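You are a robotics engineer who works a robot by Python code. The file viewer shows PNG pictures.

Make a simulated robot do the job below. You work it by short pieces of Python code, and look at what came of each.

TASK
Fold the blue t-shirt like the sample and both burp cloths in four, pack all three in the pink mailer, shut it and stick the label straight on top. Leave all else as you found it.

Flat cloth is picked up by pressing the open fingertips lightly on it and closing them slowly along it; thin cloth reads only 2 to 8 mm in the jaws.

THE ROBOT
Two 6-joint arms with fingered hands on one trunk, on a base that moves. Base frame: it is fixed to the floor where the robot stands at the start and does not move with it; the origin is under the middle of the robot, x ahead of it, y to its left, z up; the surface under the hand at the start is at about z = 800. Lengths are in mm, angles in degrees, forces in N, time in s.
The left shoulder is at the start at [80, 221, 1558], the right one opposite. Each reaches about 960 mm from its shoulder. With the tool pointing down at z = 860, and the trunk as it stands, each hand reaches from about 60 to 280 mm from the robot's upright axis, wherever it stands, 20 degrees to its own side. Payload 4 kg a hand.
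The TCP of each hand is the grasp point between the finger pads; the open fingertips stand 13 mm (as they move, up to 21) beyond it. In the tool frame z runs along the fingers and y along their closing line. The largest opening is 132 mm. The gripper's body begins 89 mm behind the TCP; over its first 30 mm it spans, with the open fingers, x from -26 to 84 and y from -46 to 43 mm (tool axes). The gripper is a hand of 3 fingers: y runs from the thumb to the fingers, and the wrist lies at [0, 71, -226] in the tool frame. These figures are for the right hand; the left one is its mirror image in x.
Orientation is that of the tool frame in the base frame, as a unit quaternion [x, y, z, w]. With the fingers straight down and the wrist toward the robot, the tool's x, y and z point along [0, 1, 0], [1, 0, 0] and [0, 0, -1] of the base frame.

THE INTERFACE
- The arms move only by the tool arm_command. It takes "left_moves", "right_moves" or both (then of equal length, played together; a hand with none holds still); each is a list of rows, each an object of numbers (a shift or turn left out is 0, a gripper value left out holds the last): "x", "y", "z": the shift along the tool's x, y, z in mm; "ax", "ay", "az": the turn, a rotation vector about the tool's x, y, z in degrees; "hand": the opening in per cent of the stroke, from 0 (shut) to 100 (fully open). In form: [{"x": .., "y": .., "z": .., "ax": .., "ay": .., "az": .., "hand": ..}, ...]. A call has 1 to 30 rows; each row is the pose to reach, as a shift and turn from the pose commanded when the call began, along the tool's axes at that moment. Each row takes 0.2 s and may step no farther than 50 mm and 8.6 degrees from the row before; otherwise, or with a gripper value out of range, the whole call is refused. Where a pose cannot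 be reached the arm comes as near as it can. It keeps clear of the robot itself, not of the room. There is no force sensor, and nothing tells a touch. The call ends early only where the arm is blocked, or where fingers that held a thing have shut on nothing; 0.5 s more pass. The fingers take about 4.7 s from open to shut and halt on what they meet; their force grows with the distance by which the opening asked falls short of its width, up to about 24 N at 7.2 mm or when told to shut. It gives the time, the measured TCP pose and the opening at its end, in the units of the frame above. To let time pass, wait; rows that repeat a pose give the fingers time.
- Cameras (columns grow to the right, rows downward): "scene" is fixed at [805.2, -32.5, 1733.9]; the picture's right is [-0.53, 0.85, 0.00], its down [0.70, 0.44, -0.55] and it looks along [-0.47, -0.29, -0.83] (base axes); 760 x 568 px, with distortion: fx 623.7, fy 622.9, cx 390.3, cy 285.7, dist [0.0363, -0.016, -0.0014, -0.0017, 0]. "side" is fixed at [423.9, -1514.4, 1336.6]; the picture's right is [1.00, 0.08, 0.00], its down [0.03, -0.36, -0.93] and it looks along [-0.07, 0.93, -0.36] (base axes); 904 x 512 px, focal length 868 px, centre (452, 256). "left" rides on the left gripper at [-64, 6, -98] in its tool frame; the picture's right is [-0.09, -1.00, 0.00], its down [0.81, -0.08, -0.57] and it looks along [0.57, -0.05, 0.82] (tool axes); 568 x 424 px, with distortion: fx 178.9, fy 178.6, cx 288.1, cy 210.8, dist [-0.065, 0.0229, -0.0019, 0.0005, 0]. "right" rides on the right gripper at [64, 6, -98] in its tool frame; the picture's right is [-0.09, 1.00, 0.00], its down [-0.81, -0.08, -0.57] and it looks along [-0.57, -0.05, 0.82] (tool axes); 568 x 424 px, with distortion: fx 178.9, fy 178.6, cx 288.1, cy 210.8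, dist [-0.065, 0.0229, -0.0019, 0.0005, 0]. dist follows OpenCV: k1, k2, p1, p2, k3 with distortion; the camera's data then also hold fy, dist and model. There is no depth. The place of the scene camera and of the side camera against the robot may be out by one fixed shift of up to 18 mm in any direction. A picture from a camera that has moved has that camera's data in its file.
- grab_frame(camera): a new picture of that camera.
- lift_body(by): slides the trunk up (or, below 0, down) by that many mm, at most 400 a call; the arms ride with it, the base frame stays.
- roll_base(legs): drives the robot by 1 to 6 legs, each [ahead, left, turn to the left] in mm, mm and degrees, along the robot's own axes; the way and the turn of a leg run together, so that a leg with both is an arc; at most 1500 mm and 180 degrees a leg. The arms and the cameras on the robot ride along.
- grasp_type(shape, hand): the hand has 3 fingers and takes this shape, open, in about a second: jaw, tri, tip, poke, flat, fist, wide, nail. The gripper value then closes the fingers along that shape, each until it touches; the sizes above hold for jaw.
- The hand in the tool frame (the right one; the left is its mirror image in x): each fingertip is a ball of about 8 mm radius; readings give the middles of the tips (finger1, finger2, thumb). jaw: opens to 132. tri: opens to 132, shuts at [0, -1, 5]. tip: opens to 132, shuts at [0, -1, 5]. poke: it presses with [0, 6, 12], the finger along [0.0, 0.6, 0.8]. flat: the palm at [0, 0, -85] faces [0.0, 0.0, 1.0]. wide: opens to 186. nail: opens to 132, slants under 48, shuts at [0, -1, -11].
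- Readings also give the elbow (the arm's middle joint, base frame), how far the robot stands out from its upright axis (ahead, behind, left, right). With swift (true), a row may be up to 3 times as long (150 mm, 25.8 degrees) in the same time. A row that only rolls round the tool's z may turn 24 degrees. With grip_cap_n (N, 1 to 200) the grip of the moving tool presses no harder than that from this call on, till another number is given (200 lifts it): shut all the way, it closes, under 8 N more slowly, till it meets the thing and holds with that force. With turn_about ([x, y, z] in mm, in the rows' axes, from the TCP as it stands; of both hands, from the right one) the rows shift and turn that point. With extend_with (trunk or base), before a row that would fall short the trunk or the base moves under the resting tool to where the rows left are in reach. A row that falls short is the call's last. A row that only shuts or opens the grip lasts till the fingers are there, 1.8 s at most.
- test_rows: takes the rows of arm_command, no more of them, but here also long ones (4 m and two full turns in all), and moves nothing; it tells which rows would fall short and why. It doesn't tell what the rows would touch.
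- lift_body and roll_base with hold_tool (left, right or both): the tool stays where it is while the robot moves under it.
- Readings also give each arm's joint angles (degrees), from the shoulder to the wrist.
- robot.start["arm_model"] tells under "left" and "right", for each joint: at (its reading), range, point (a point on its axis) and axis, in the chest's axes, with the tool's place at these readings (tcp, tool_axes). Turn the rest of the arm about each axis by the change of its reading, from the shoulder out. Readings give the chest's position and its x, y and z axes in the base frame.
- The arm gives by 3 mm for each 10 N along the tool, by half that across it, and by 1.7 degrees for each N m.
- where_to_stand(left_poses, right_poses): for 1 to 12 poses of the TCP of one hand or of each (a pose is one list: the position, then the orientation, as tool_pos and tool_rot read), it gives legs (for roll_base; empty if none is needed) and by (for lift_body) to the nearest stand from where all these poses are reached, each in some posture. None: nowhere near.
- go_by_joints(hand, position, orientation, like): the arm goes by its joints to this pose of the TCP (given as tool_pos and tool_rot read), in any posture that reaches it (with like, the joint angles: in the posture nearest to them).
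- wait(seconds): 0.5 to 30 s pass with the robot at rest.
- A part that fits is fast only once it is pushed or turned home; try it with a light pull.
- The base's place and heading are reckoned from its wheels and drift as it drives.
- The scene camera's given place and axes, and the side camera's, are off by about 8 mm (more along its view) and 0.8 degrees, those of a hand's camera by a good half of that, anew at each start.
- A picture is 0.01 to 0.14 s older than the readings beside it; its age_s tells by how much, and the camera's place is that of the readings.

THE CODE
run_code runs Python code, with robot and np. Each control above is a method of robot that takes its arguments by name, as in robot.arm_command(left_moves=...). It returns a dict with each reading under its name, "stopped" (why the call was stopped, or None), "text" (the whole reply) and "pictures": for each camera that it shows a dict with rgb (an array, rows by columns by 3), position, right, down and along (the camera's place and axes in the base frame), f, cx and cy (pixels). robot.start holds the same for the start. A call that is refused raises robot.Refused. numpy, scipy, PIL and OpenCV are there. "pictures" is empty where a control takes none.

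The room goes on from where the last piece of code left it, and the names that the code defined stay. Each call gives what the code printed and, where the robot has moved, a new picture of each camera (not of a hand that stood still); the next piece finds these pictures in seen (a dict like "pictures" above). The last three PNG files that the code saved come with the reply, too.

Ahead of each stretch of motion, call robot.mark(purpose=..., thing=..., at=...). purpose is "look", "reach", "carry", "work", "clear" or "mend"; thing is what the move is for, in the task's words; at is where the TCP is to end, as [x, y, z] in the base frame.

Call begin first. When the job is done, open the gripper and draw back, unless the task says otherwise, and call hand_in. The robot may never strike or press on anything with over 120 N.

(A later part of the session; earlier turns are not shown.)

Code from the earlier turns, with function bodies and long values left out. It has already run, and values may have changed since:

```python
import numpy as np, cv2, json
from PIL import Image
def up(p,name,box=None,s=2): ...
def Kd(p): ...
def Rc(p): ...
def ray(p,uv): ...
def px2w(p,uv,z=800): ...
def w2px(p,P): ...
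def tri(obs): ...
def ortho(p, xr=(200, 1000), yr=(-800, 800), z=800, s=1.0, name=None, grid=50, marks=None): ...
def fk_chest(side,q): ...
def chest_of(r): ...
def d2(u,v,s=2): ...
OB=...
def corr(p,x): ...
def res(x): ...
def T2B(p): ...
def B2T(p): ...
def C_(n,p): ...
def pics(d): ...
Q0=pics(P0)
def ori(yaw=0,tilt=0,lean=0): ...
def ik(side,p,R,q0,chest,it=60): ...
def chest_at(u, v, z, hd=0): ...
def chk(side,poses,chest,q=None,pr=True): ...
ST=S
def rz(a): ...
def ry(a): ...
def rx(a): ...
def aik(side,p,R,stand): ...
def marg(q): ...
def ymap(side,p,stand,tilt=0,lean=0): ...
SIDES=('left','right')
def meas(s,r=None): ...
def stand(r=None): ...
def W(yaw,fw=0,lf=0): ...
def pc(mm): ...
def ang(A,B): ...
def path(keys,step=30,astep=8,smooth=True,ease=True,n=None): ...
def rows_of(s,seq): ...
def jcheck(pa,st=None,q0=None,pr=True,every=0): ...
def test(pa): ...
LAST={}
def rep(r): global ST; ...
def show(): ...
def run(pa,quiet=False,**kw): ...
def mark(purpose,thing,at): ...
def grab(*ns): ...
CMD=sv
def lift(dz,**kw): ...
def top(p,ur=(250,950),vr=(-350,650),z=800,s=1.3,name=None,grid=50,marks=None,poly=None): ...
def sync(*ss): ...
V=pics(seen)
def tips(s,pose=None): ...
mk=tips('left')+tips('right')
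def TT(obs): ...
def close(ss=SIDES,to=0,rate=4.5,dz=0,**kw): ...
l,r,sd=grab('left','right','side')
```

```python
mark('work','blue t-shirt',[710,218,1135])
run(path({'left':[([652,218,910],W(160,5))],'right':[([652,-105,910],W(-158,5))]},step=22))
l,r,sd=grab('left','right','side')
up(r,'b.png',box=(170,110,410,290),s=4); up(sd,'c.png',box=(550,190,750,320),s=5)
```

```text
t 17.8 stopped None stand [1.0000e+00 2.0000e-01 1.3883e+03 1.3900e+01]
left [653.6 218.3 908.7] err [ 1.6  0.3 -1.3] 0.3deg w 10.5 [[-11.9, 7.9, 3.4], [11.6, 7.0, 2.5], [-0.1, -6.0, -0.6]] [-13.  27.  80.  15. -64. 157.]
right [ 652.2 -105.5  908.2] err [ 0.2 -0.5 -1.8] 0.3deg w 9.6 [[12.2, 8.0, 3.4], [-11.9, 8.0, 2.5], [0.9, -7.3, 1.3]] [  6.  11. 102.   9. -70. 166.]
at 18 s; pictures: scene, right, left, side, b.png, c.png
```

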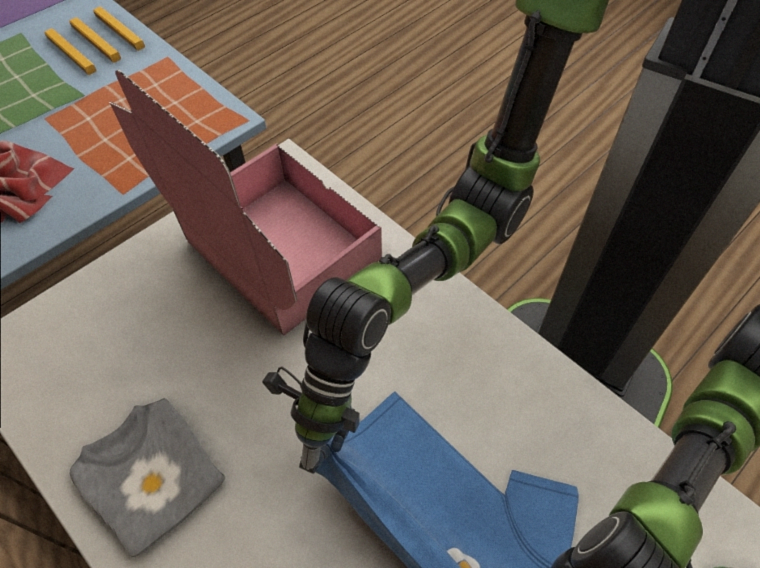

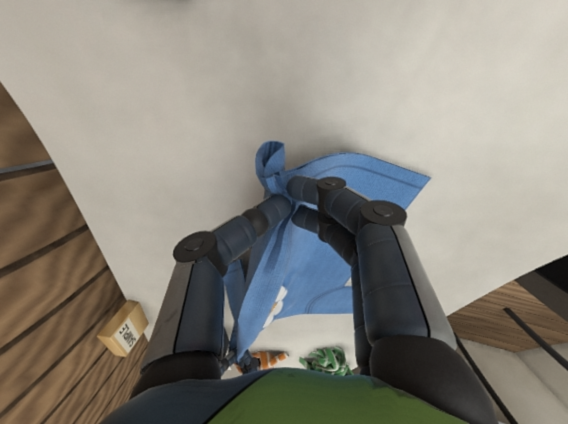

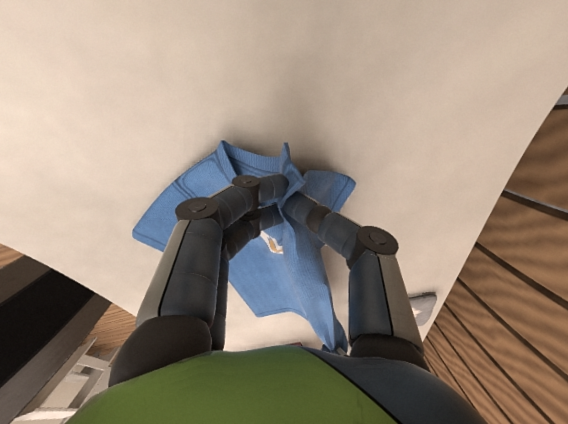

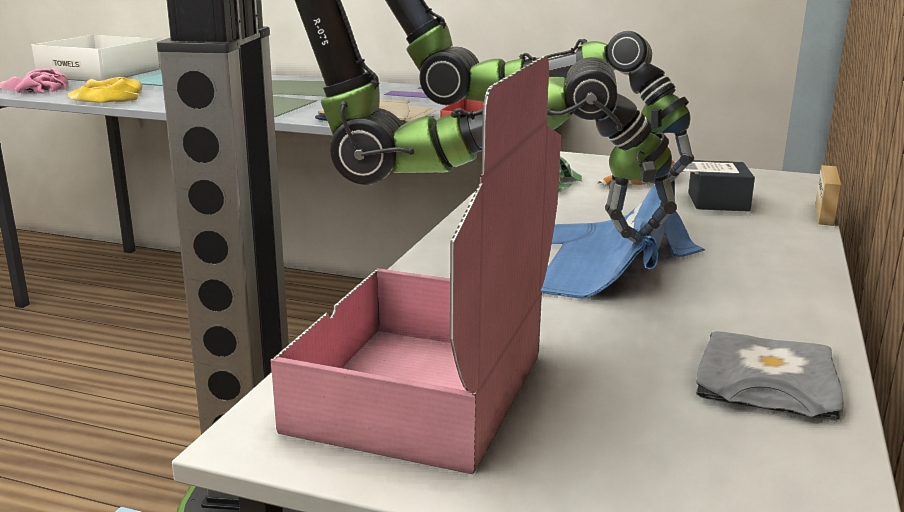

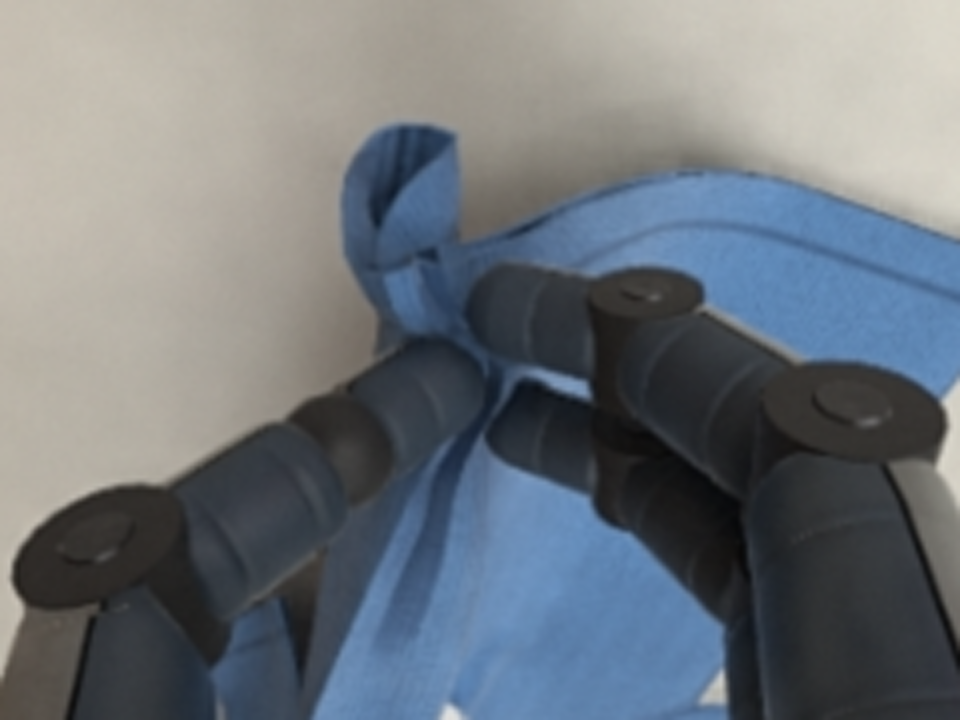

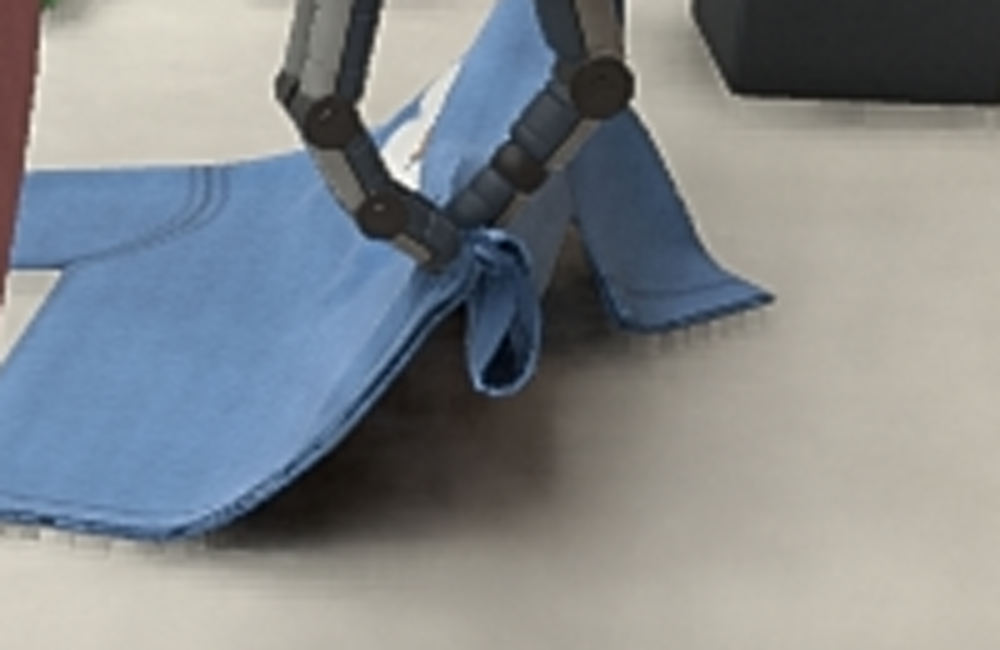

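```python
run(path({'left':[([680,219,1030],W(160,12)),([715,220,1130],W(160,18))],'right':[([680,-106,1030],W(-157,12)),([715,-107,1130],W(-155,18))]},step=28))
l,r,sd=grab('left','right','side')
up(sd,'c.png',box=(560,40,820,330),s=3.5)
```

```text
t 21.3 stopped None stand [1.0000e+00 2.0000e-01 1.3884e+03 1.3900e+01]
left [ 716.5  219.9 1128.2] err [ 1.5 -0.1 -1.8] 0.4deg w 10.5 [[-11.9, 7.9, 3.4], [11.6, 7.0, 2.5], [-0.1, -6.0, -0.6]] [-13.  41.  90.  14. -76. 160.]
right [ 714.6 -107.8 1129. ] err [-0.4 -0.8 -1. ] 0.2deg w 9.6 [[12.2, 8.0, 3.4], [-11.9, 8.0, 2.5], [0.9, -7.3, 1.3]] [  7.  29. 114.  10. -86. 164.]
at 23 s; pictures: scene, right, left, side, c.png
```

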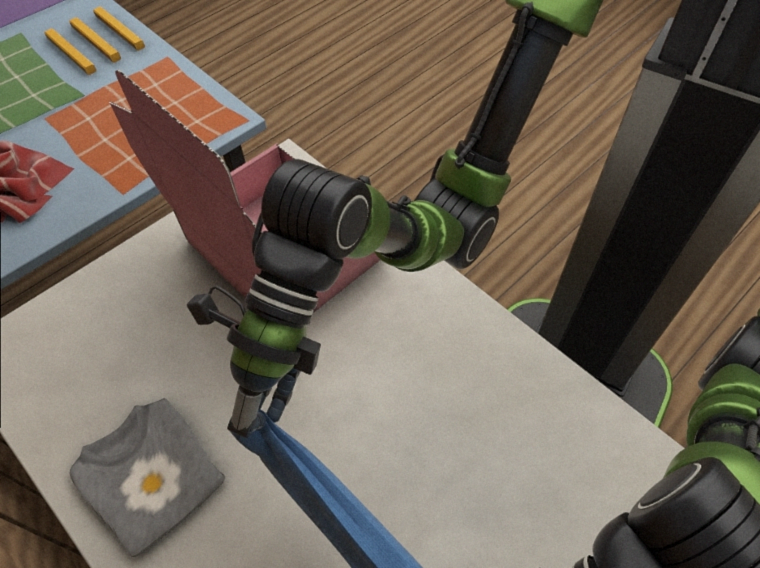

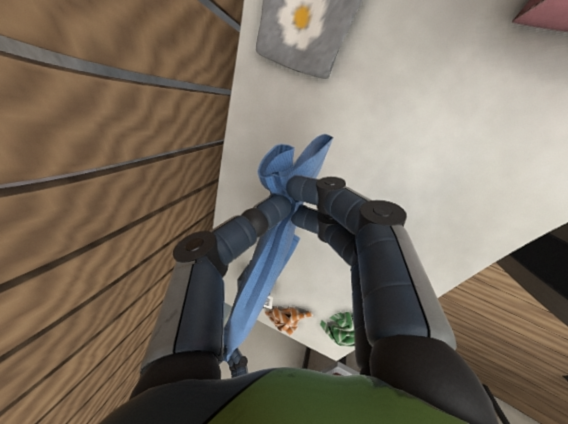

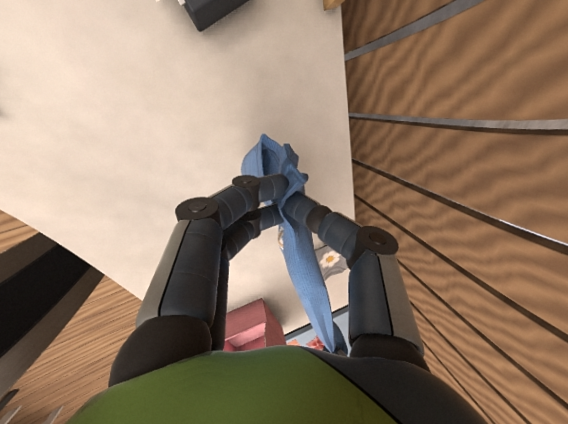

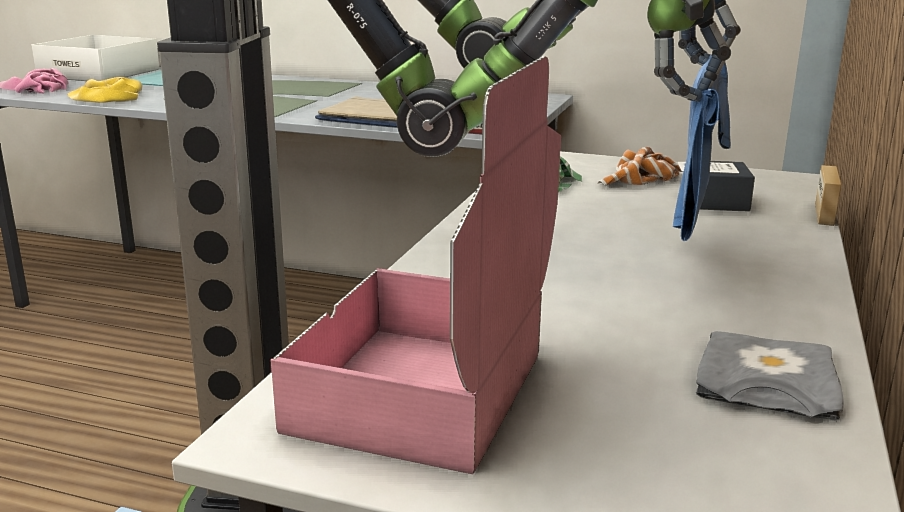

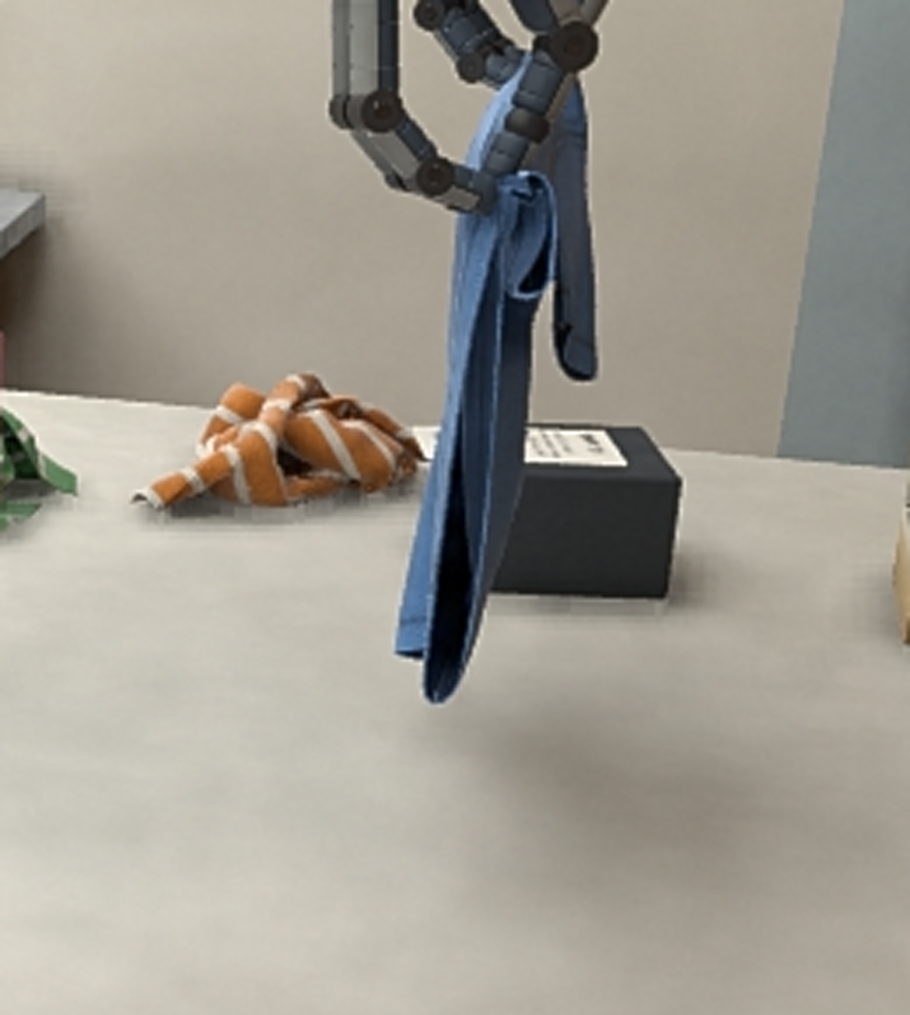

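```python
pa=path({'left':[([545,220,975],W(160,15)),([425,220,868],W(160,12)),([368,220,822],W(160,10))],'right':[([545,-107,975],W(-155,15)),([425,-107,868],W(-150,12)),([368,-107,822],W(-146,10))]},step=24)
jcheck(pa)
mark('work','blue t-shirt',[368,220,822])
run(pa)
l,r,sc=grab('left','right','scene')
top(sc,ur=(250,800),vr=(-250,350),s=1.6,name='a.png')
```

```text
left 21 rows; reach margin 169 joint margin 12 (row 1) max jump 3 end [-11. -23. 120.  19. -51. 151.]
right 21 rows; reach margin 268 joint margin 7 (row 9) max jump 4 end [ -5. -37. 128.  10. -43. 159.]
t 28.0 stopped None stand [1.0000e+00 2.0000e-01 1.3884e+03 1.3900e+01]
left [368.2 220.3 820.9] err [ 0.2  0.3 -1.1] 0.3deg w 10.5 [[-11.9, 7.9, 3.4], [11.6, 7.0, 2.5], [-0.1, -6.0, -0.6]] [-12. -22. 119.  19. -51. 150.]
right [ 367.5 -107.1  821.4] err [-0.5 -0.1 -0.6] 0.2deg w 9.3 [[12.2, 8.0, 3.4], [-11.9, 8.0, 2.5], [0.9, -7.3, 1.3]] [ -5. -37. 128.  11. -43. 158.]
at 28 s; pictures: scene, right, left, side, a.png
```

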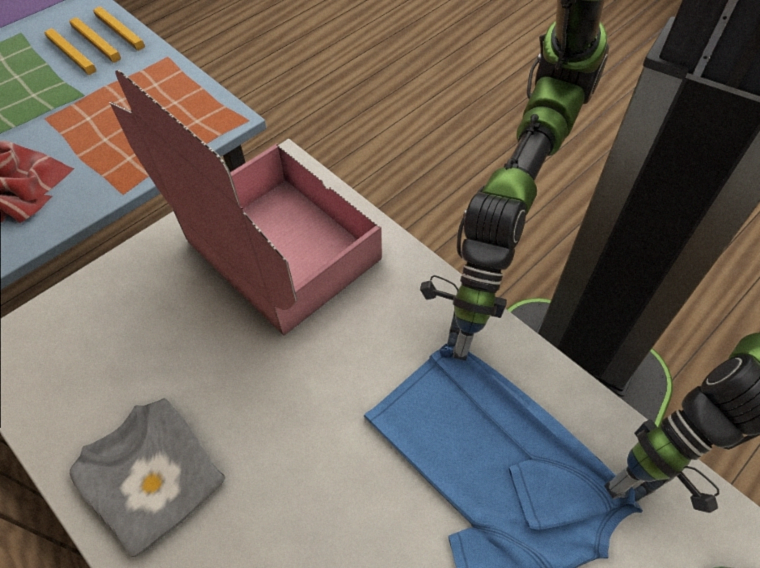

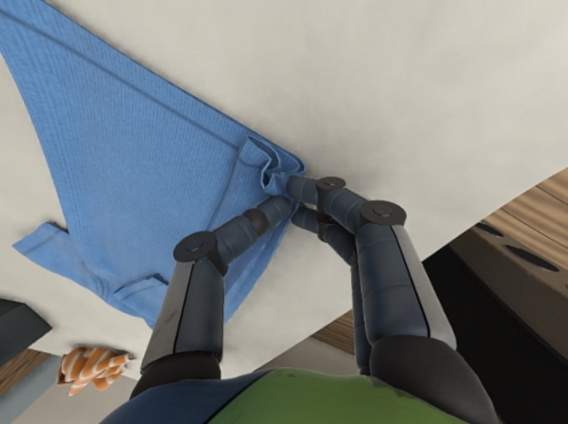

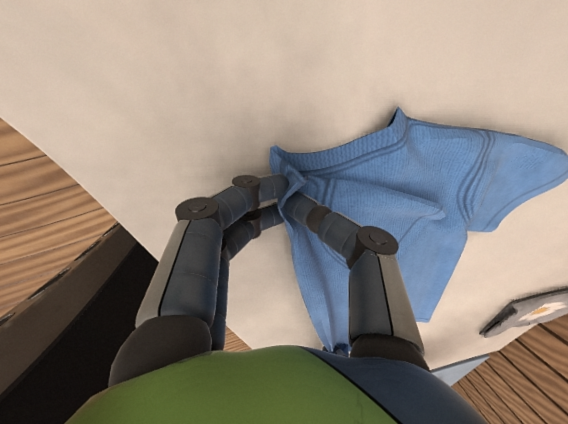

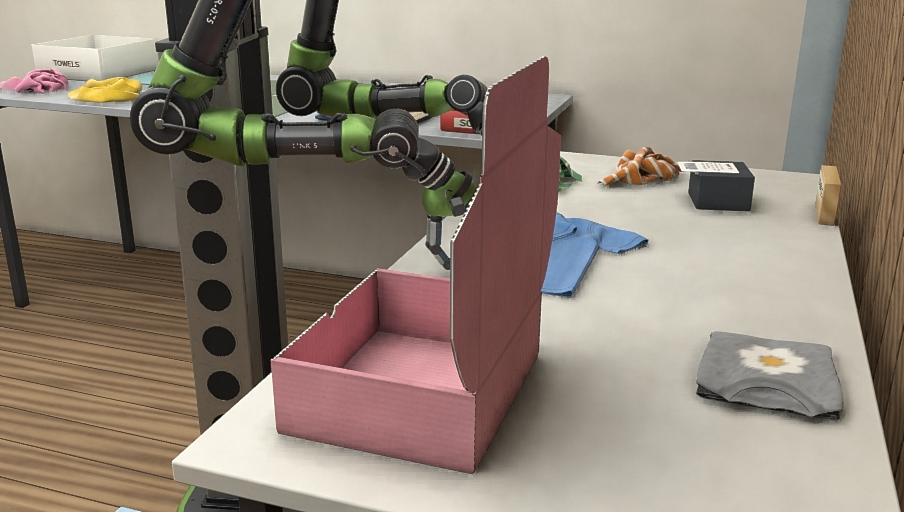

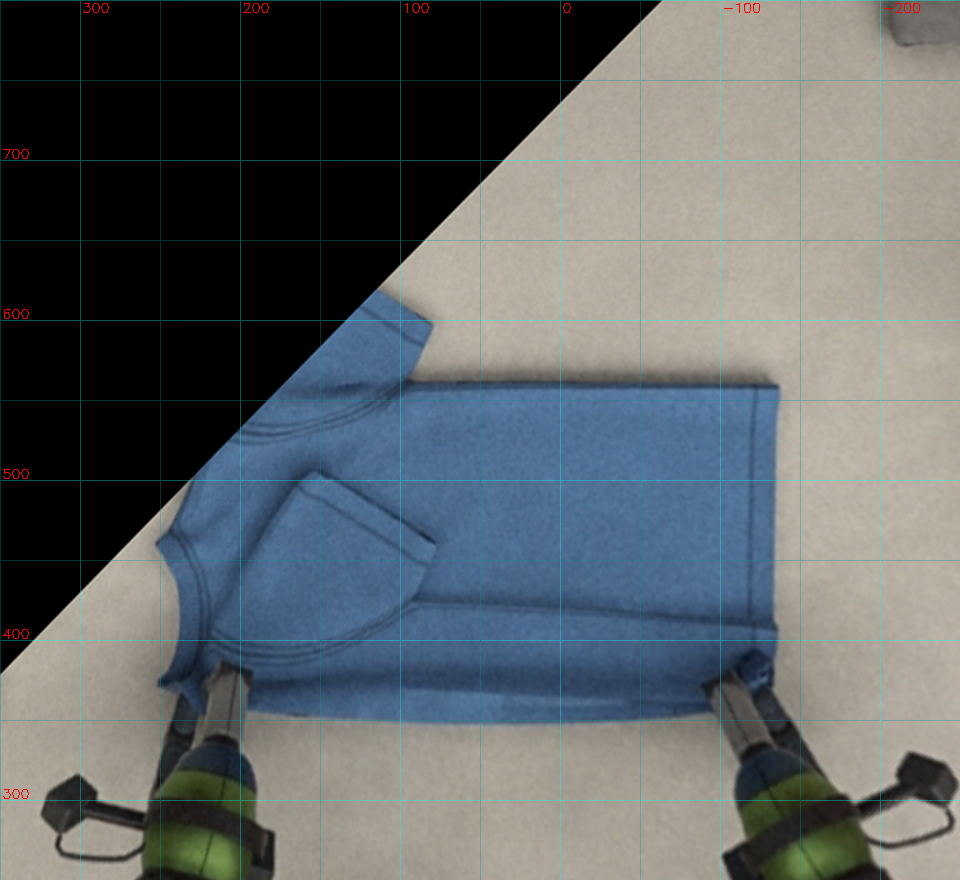

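```python
def release(ss=SIDES,to=45,dz=4,d=None,rate=5.5,quiet=True):
    n=int(np.ceil(max(abs(CMD[s][2]-pc(to)) for s in ss)*1.32/rate))+1
    d=np.array([0,0,dz] if d is None else d,float)
    return {s:[(CMD[s][0]+d*(i+1)/n,CMD[s][1],CMD[s][2]+(pc(to)-CMD[s][2])*min(1,(i+2)/n)) for i in range(n)] for s in ss}
def then(pa,keys,**kw):
    global CMD
    sv={s:list(CMD[s]) for s in SIDES}
    for s in pa: CMD[s]=list(pa[s][-1])
    pb=keys() if callable(keys) else path(keys,**kw); CMD=sv
    return {s:pa[s]+pb[s] for s in pa}
mark('clear','blue t-shirt',[368,220,870])
run(then(release(to=42,dz=5),{'left':[([372,220,872],)],'right':[([372,-107,872],)]},step=25,ease=False),quiet=True)
mark('reach','blue t-shirt',[620,155,870])
run(path({'left':[([480,190,895],W(160,5),pc(38)),([618,152,872],W(163),pc(34))],'right':[([460,-110,895],W(-150,5),pc(38)),([545,-108,872],W(-156),pc(34))]},step=38))
l,r,sc=grab('left','right','scene')
top(sc,ur=(280,720),vr=(-200,320),s=2,name='a.png')
top(l,ur=(300,700),vr=(-20,300),s=2.2,name='b.png',marks=tips('left'))
top(r,ur=(300,650),vr=(-180,100),s=2.2,name='c.png',marks=tips('right'))
```

```text
t 35.4 stopped None stand [1.0000e+00 2.0000e-01 1.3884e+03 1.3900e+01]
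left [619.5 152.3 870.6] err [ 1.5  0.3 -1.4] 0.3deg w 36.0 [[-12.7, 26.7, 4.2], [11.8, 25.6, 5.2], [0.3, -25.5, 4.4]] [-21.  24.  78.   8. -63. 168.]
right [ 545.5 -108.6  871.1] err [ 0.5 -0.6 -0.9] 0.2deg w 33.5 [[12.3, 26.3, 4.9], [-11.8, 25.9, 6.0], [-0.3, -26.5, 4.7]] [  5.  -3. 114.  10. -72. 166.]
at 35 s; pictures: scene, right, left, side, a.png, b.png, c.png
```

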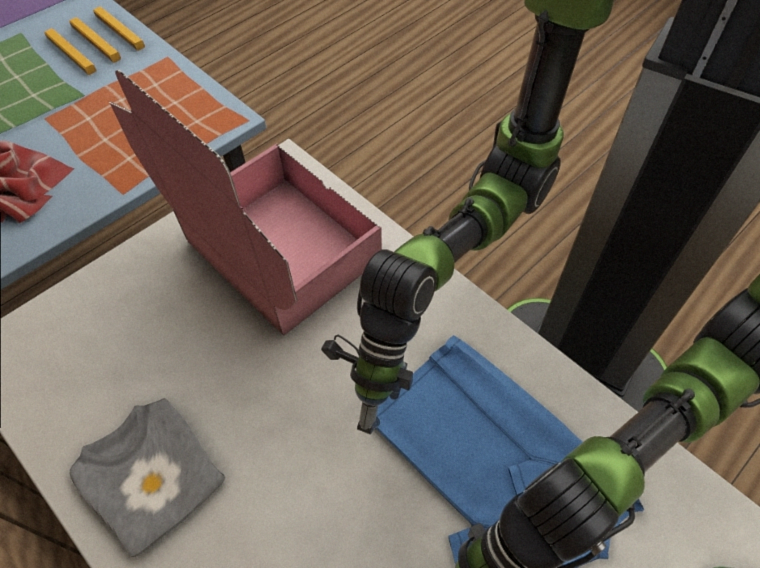

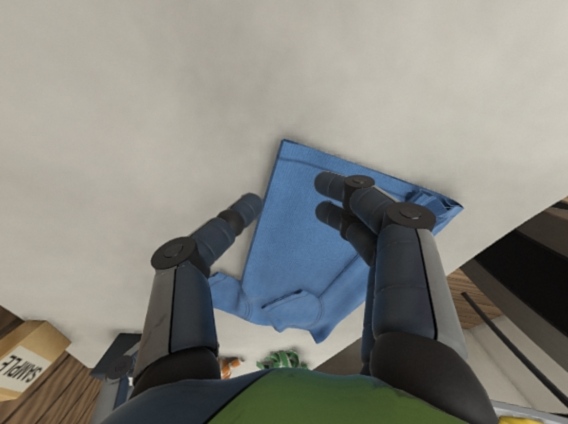

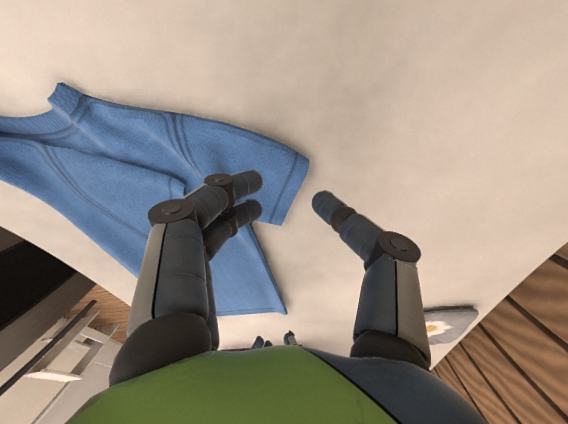

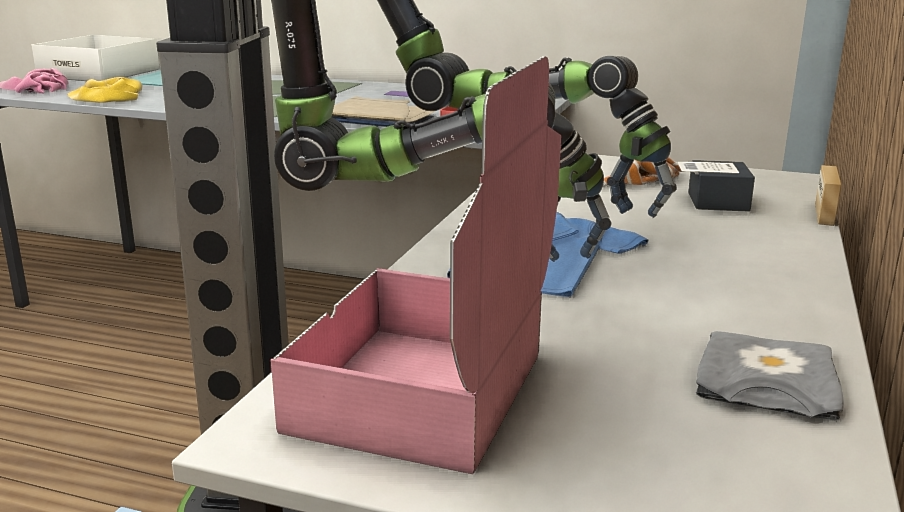

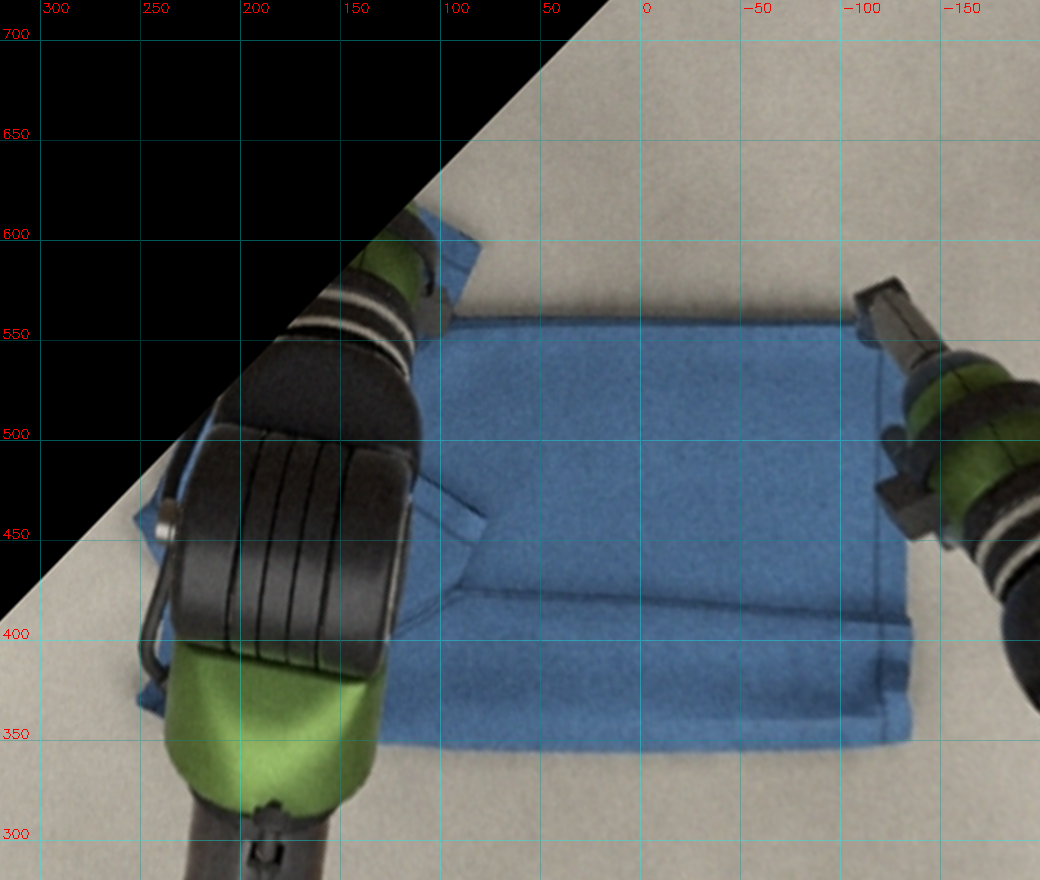

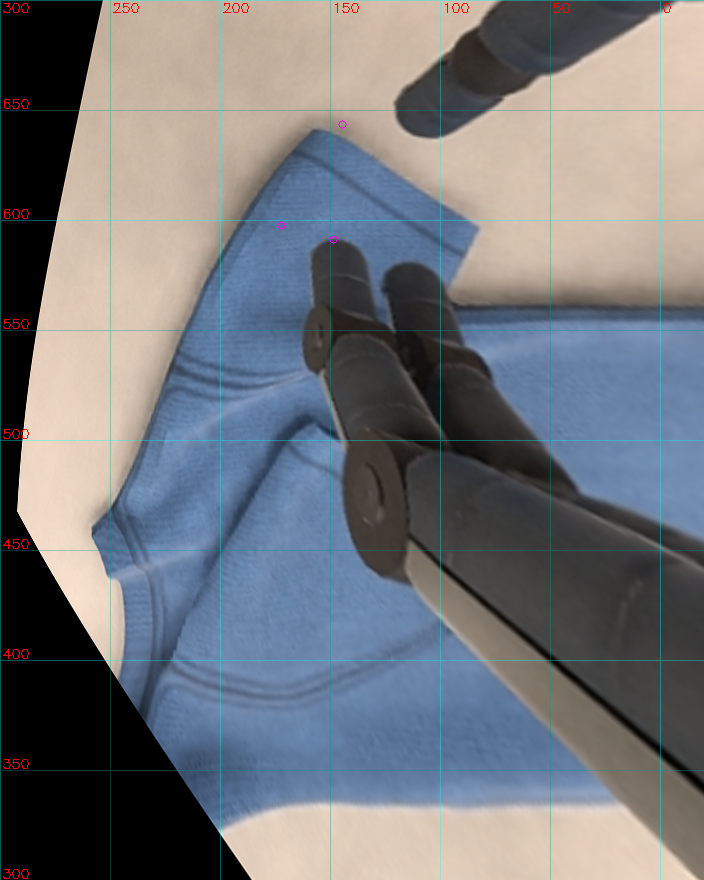

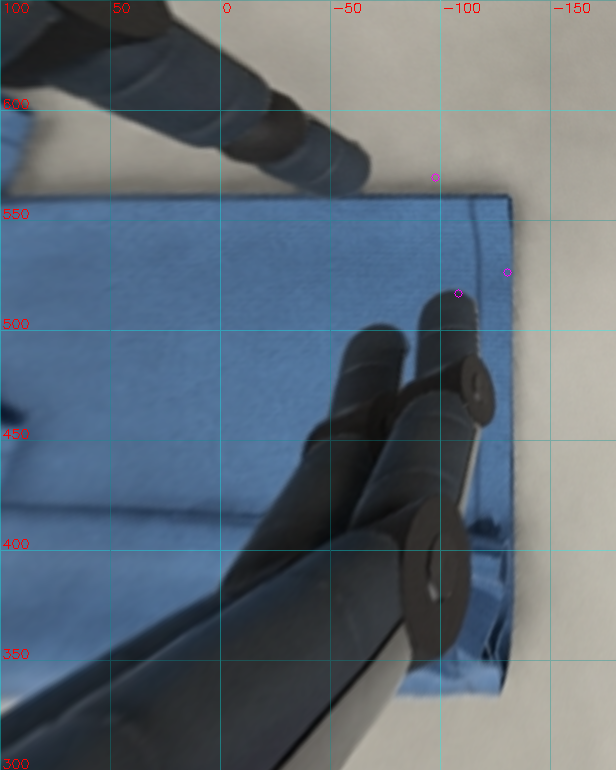

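```python
def pinch(ss=SIDES,keep='fingers',rate=4.5,dz=0.5,frac=1.0,**kw):
    n=int(np.ceil(max(CMD[s][2] for s in ss)*1.32/rate)); pa={}
    for s in ss:
        p,R,h=CMD[s]; k=keep[s] if isinstance(keep,dict) else keep
        d=R[:,1]*(h*1.32/2)*frac*{'fingers':1,'thumb':-1,None:0}[k]; d=d*[1,1,0]+[0,0,dz]
        pa[s]=[(p+d*(i+1)/n,R,h*(1-(i+1)/n)) for i in range(n)]
    return run(pa,**kw)
run(path({'left':[([609,159,825],),([608,160,812.5],)],'right':[([543,-107,825],),([543,-107,812],)]},step=18))
mark('work','blue t-shirt',[400,162,828])
pinch()
l,r=grab('left','right')
def duo(name='a.png',box=(170,110,410,290),s=3):
    ims=[cv2.resize(np.ascontiguousarray(LAST[k]['rgb'][box[1]:box[3],box[0]:box[2]]),None,fx=s,fy=s,interpolation=cv2.INTER_CUBIC) for k in SIDES]
    Image.fromarray(np.hstack(ims)).save(name)
duo()
```

```text
t 37.0 stopped None stand [9.0000e-01 2.0000e-01 1.3887e+03 1.3900e+01]
left [610.1 159.4 815.4] err [ 2.1 -0.6  2.9] 0.3deg w 36.0 [[-12.3, 25.5, 5.9], [11.8, 25.6, 5.2], [0.3, -25.5, 4.4]] [-20.  22.  72.   9. -55. 166.]
right [ 543.7 -107.8  815.2] err [ 0.7 -0.8  3.2] 0.2deg w 34.4 [[12.3, 24.2, 6.1], [-12.2, 25.9, 5.2], [-0.3, -26.0, 4.9]] [  4.  -4. 106.  10. -63. 164.]
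t 39.2 stopped None stand [1.0000e+00 2.0000e-01 1.3884e+03 1.3900e+01]
left [593.9 165.  813.7] err [ 2.2 -0.   0.7] 0.3deg w 9.9 [[-12.2, 7.9, 3.5], [11.8, 7.6, 3.1], [0.5, -5.0, -0.5]] [-20.  19.  76.   9. -56. 166.]
right [ 529.2 -114.2  815.9] err [ 1.7 -0.3  3.4] 0.1deg w 0.0 [[11.4, 7.5, 6.6], [-11.5, 7.5, 4.4], [-0.8, -10.5, 5.4]] [  5.  -7. 108.  11. -63. 163.]
at 40 s; pictures: scene, right, left, side, a.png
```

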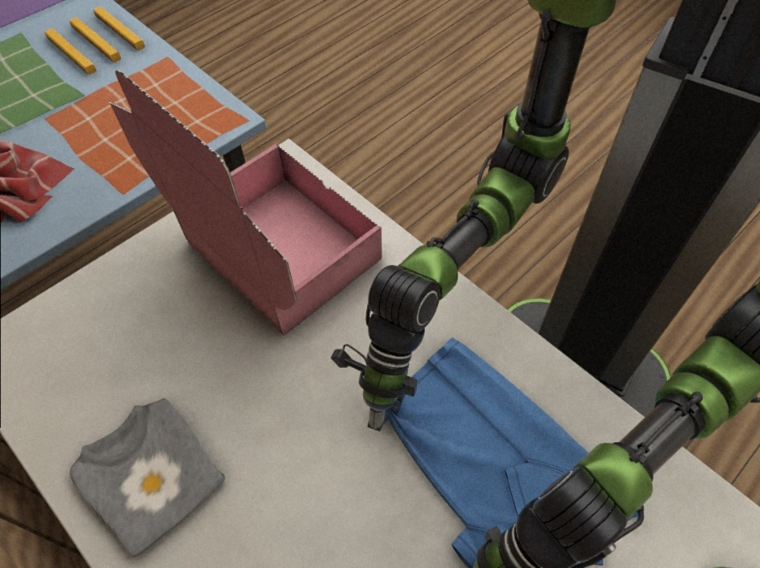

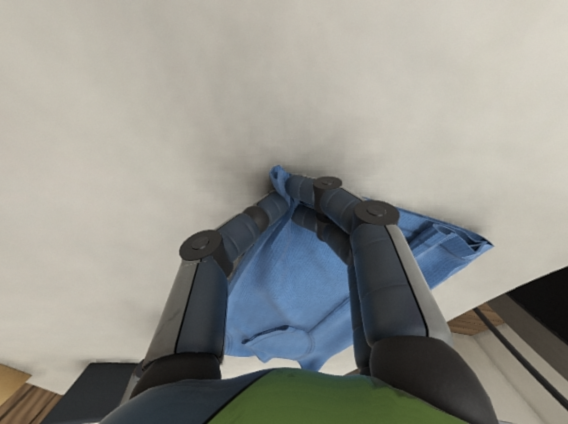

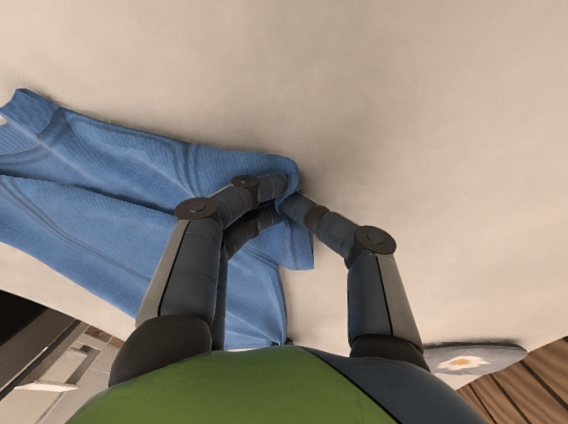

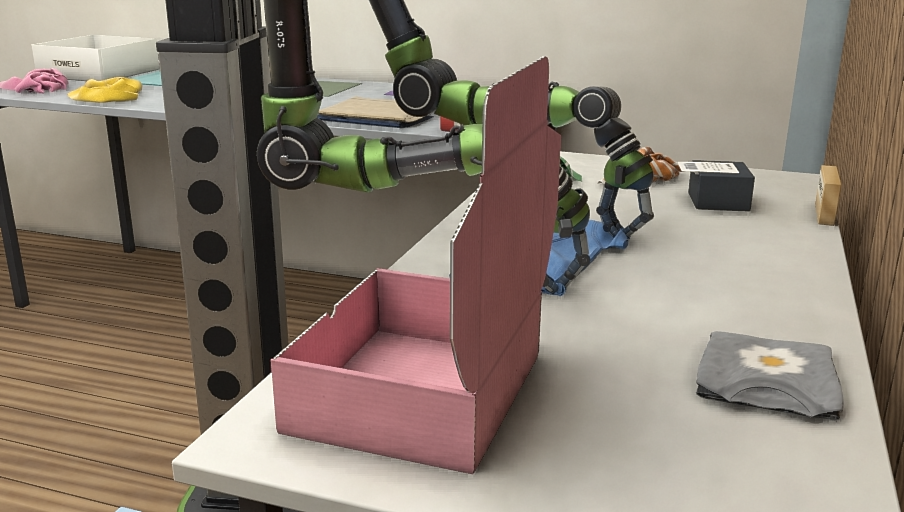

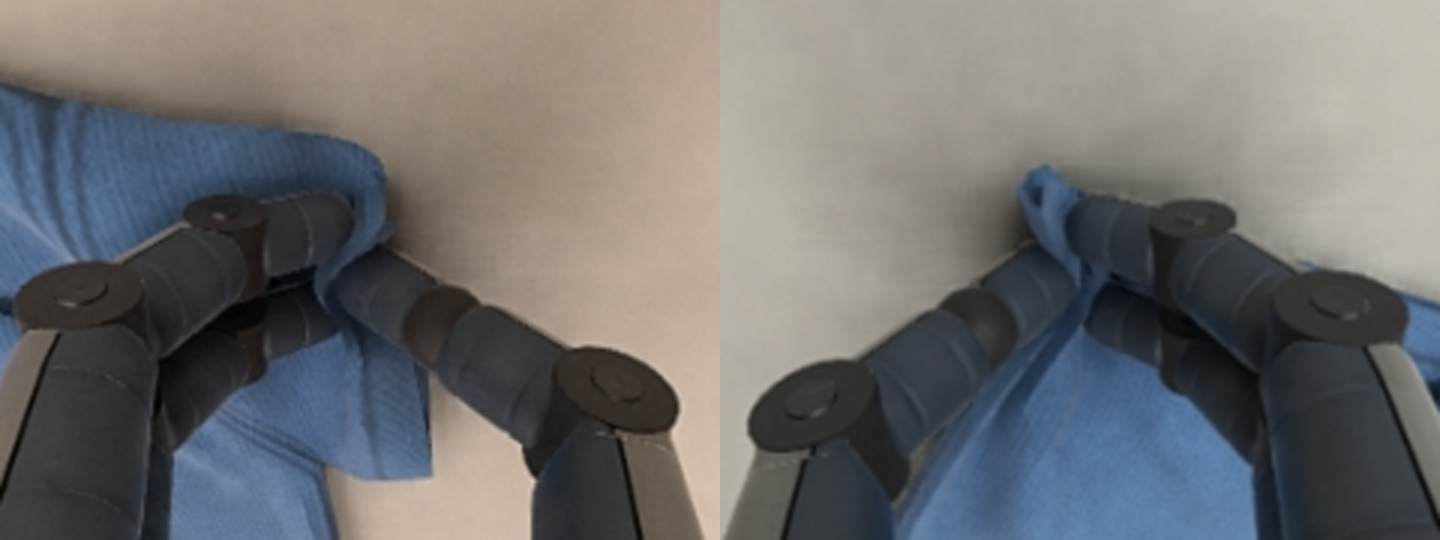

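```python
run(path({'left':[([575,165,865],W(162,5)),([530,165,895],W(160,10))],'right':[([522,-114,833],W(-154,5)),([508,-114,843],W(-150,10))]},step=18))
l,r=grab('left','right'); duo()
```

```text
t 42.4 stopped None stand [1.0000e+00 2.0000e-01 1.3884e+03 1.3900e+01]
left [531.9 165.2 894.2] err [ 1.9  0.2 -0.8] 0.1deg w 9.0 [[-12.2, 7.9, 3.5], [11.8, 7.6, 3.1], [0.5, -5.0, -0.5]] [-20.   5. 106.   9. -62. 164.]
right [ 508.1 -114.5  842.5] err [ 0.1 -0.5 -0.5] 0.1deg w 0.0 [[11.6, 7.2, 4.9], [-11.5, 7.5, 4.4], [0.1, -7.5, 5.0]] [  5. -15. 118.  15. -56. 154.]
at 42 s; pictures: scene, right, left, side, a.png
```

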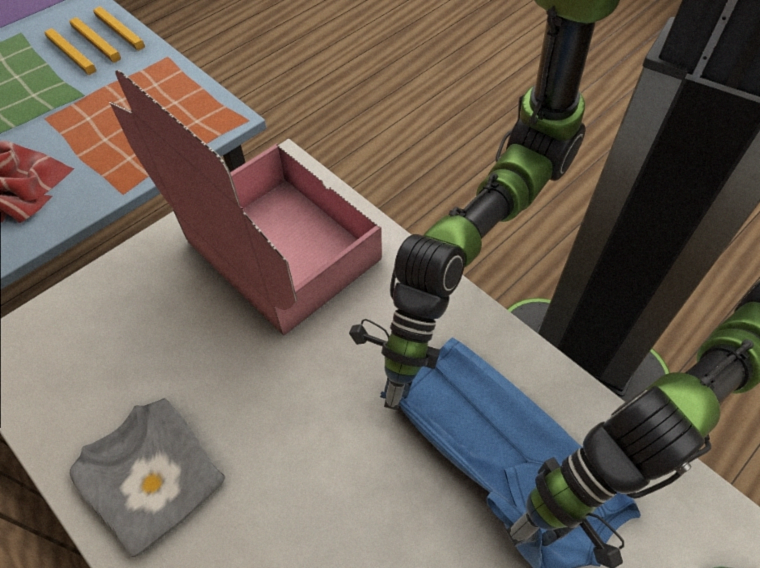

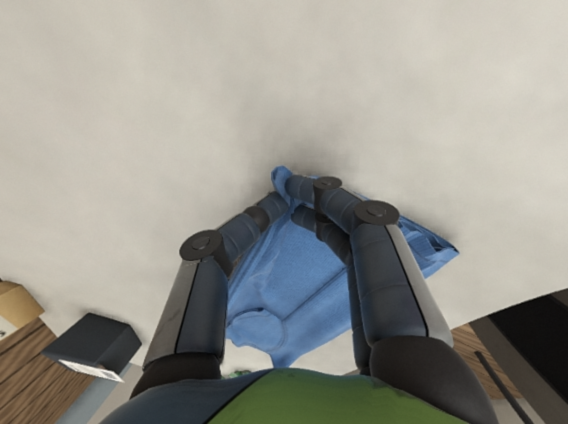

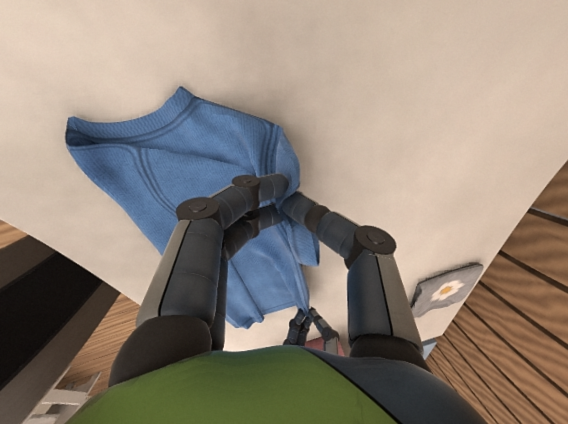

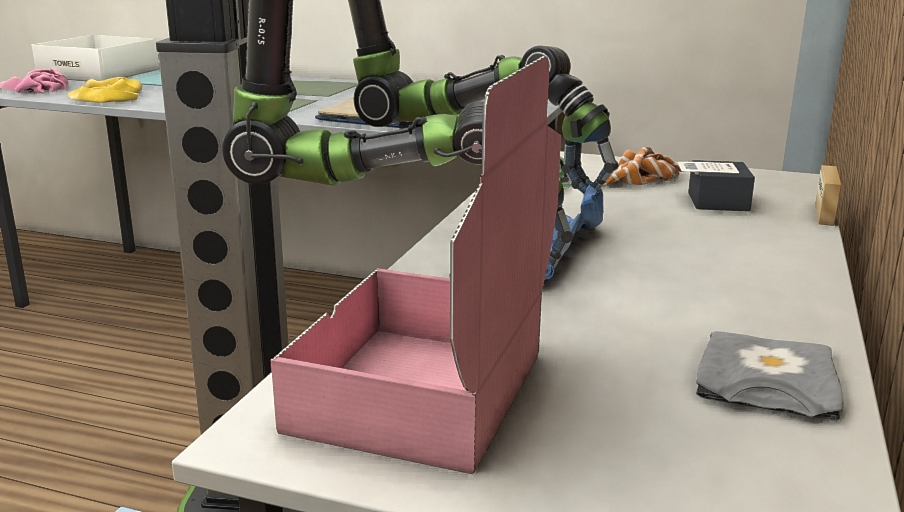

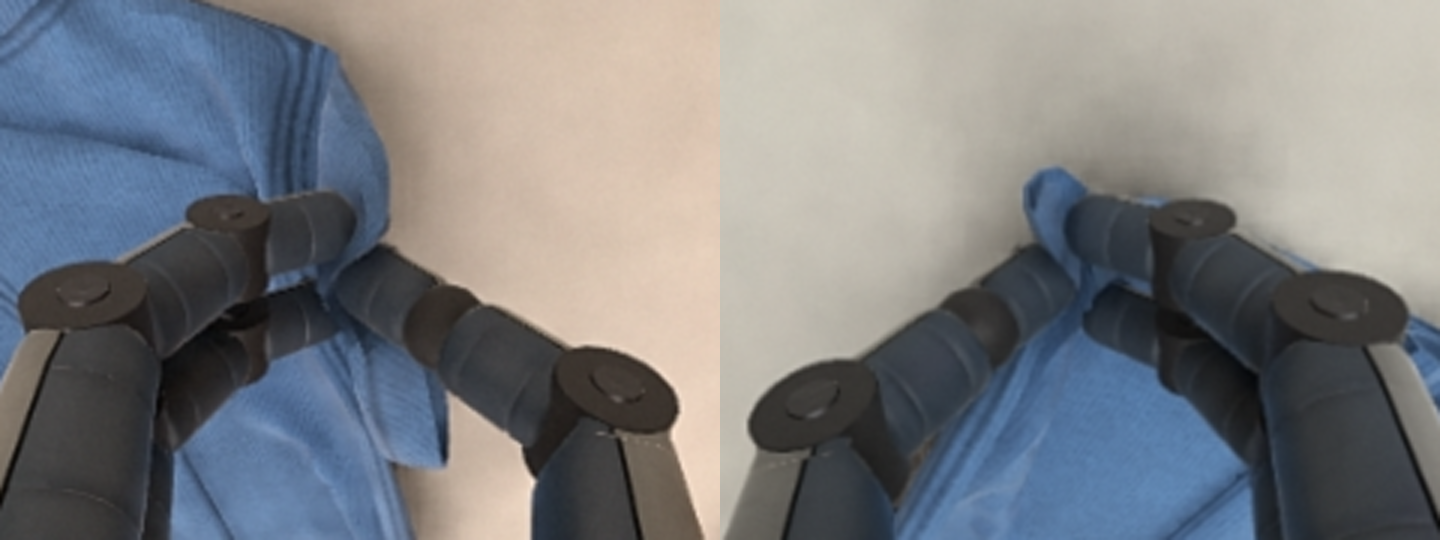

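```python
pa=path({'left':[([485,165,900],W(160,15)),([435,165,872],W(160,20)),([400,165,834],W(160,25))],'right':[([492,-114,845],W(-148,14)),([477,-114,838],W(-146,18)),([465,-114,826],W(-145,22))]},step=20)
jcheck(pa); run(pa)
l,r,sc=grab('left','right','scene')
top(sc,ur=(280,620),vr=(-200,320),s=2,z=806,name='a.png')
```

```text
left 9 rows; reach margin 242 joint margin 6 (row 8) max jump 6 end [-26. -25. 117.   5. -29. 166.]
right 9 rows; reach margin 290 joint margin 18 (row 0) max jump 3 end [  2. -29. 120.  21. -35. 141.]
t 45.2 stopped None stand [1.0000e+00 2.0000e-01 1.3884e+03 1.3900e+01]
left [401.1 165.3 833.2] err [ 1.1  0.3 -0.8] 0.2deg w 8.4 [[-12.2, 7.9, 3.5], [11.8, 7.6, 3.1], [0.5, -5.0, -0.5]] [-25. -24. 117.   5. -29. 165.]
right [ 464.2 -114.8  825.8] err [-0.8 -0.8 -0.2] 0.4deg w 0.0 [[12.5, 5.8, 4.9], [-11.5, 7.5, 4.4], [0.1, -7.5, 5.0]] [  3. -28. 120.  21. -36. 141.]
at 48 s; pictures: scene, right, left, side, a.png
```

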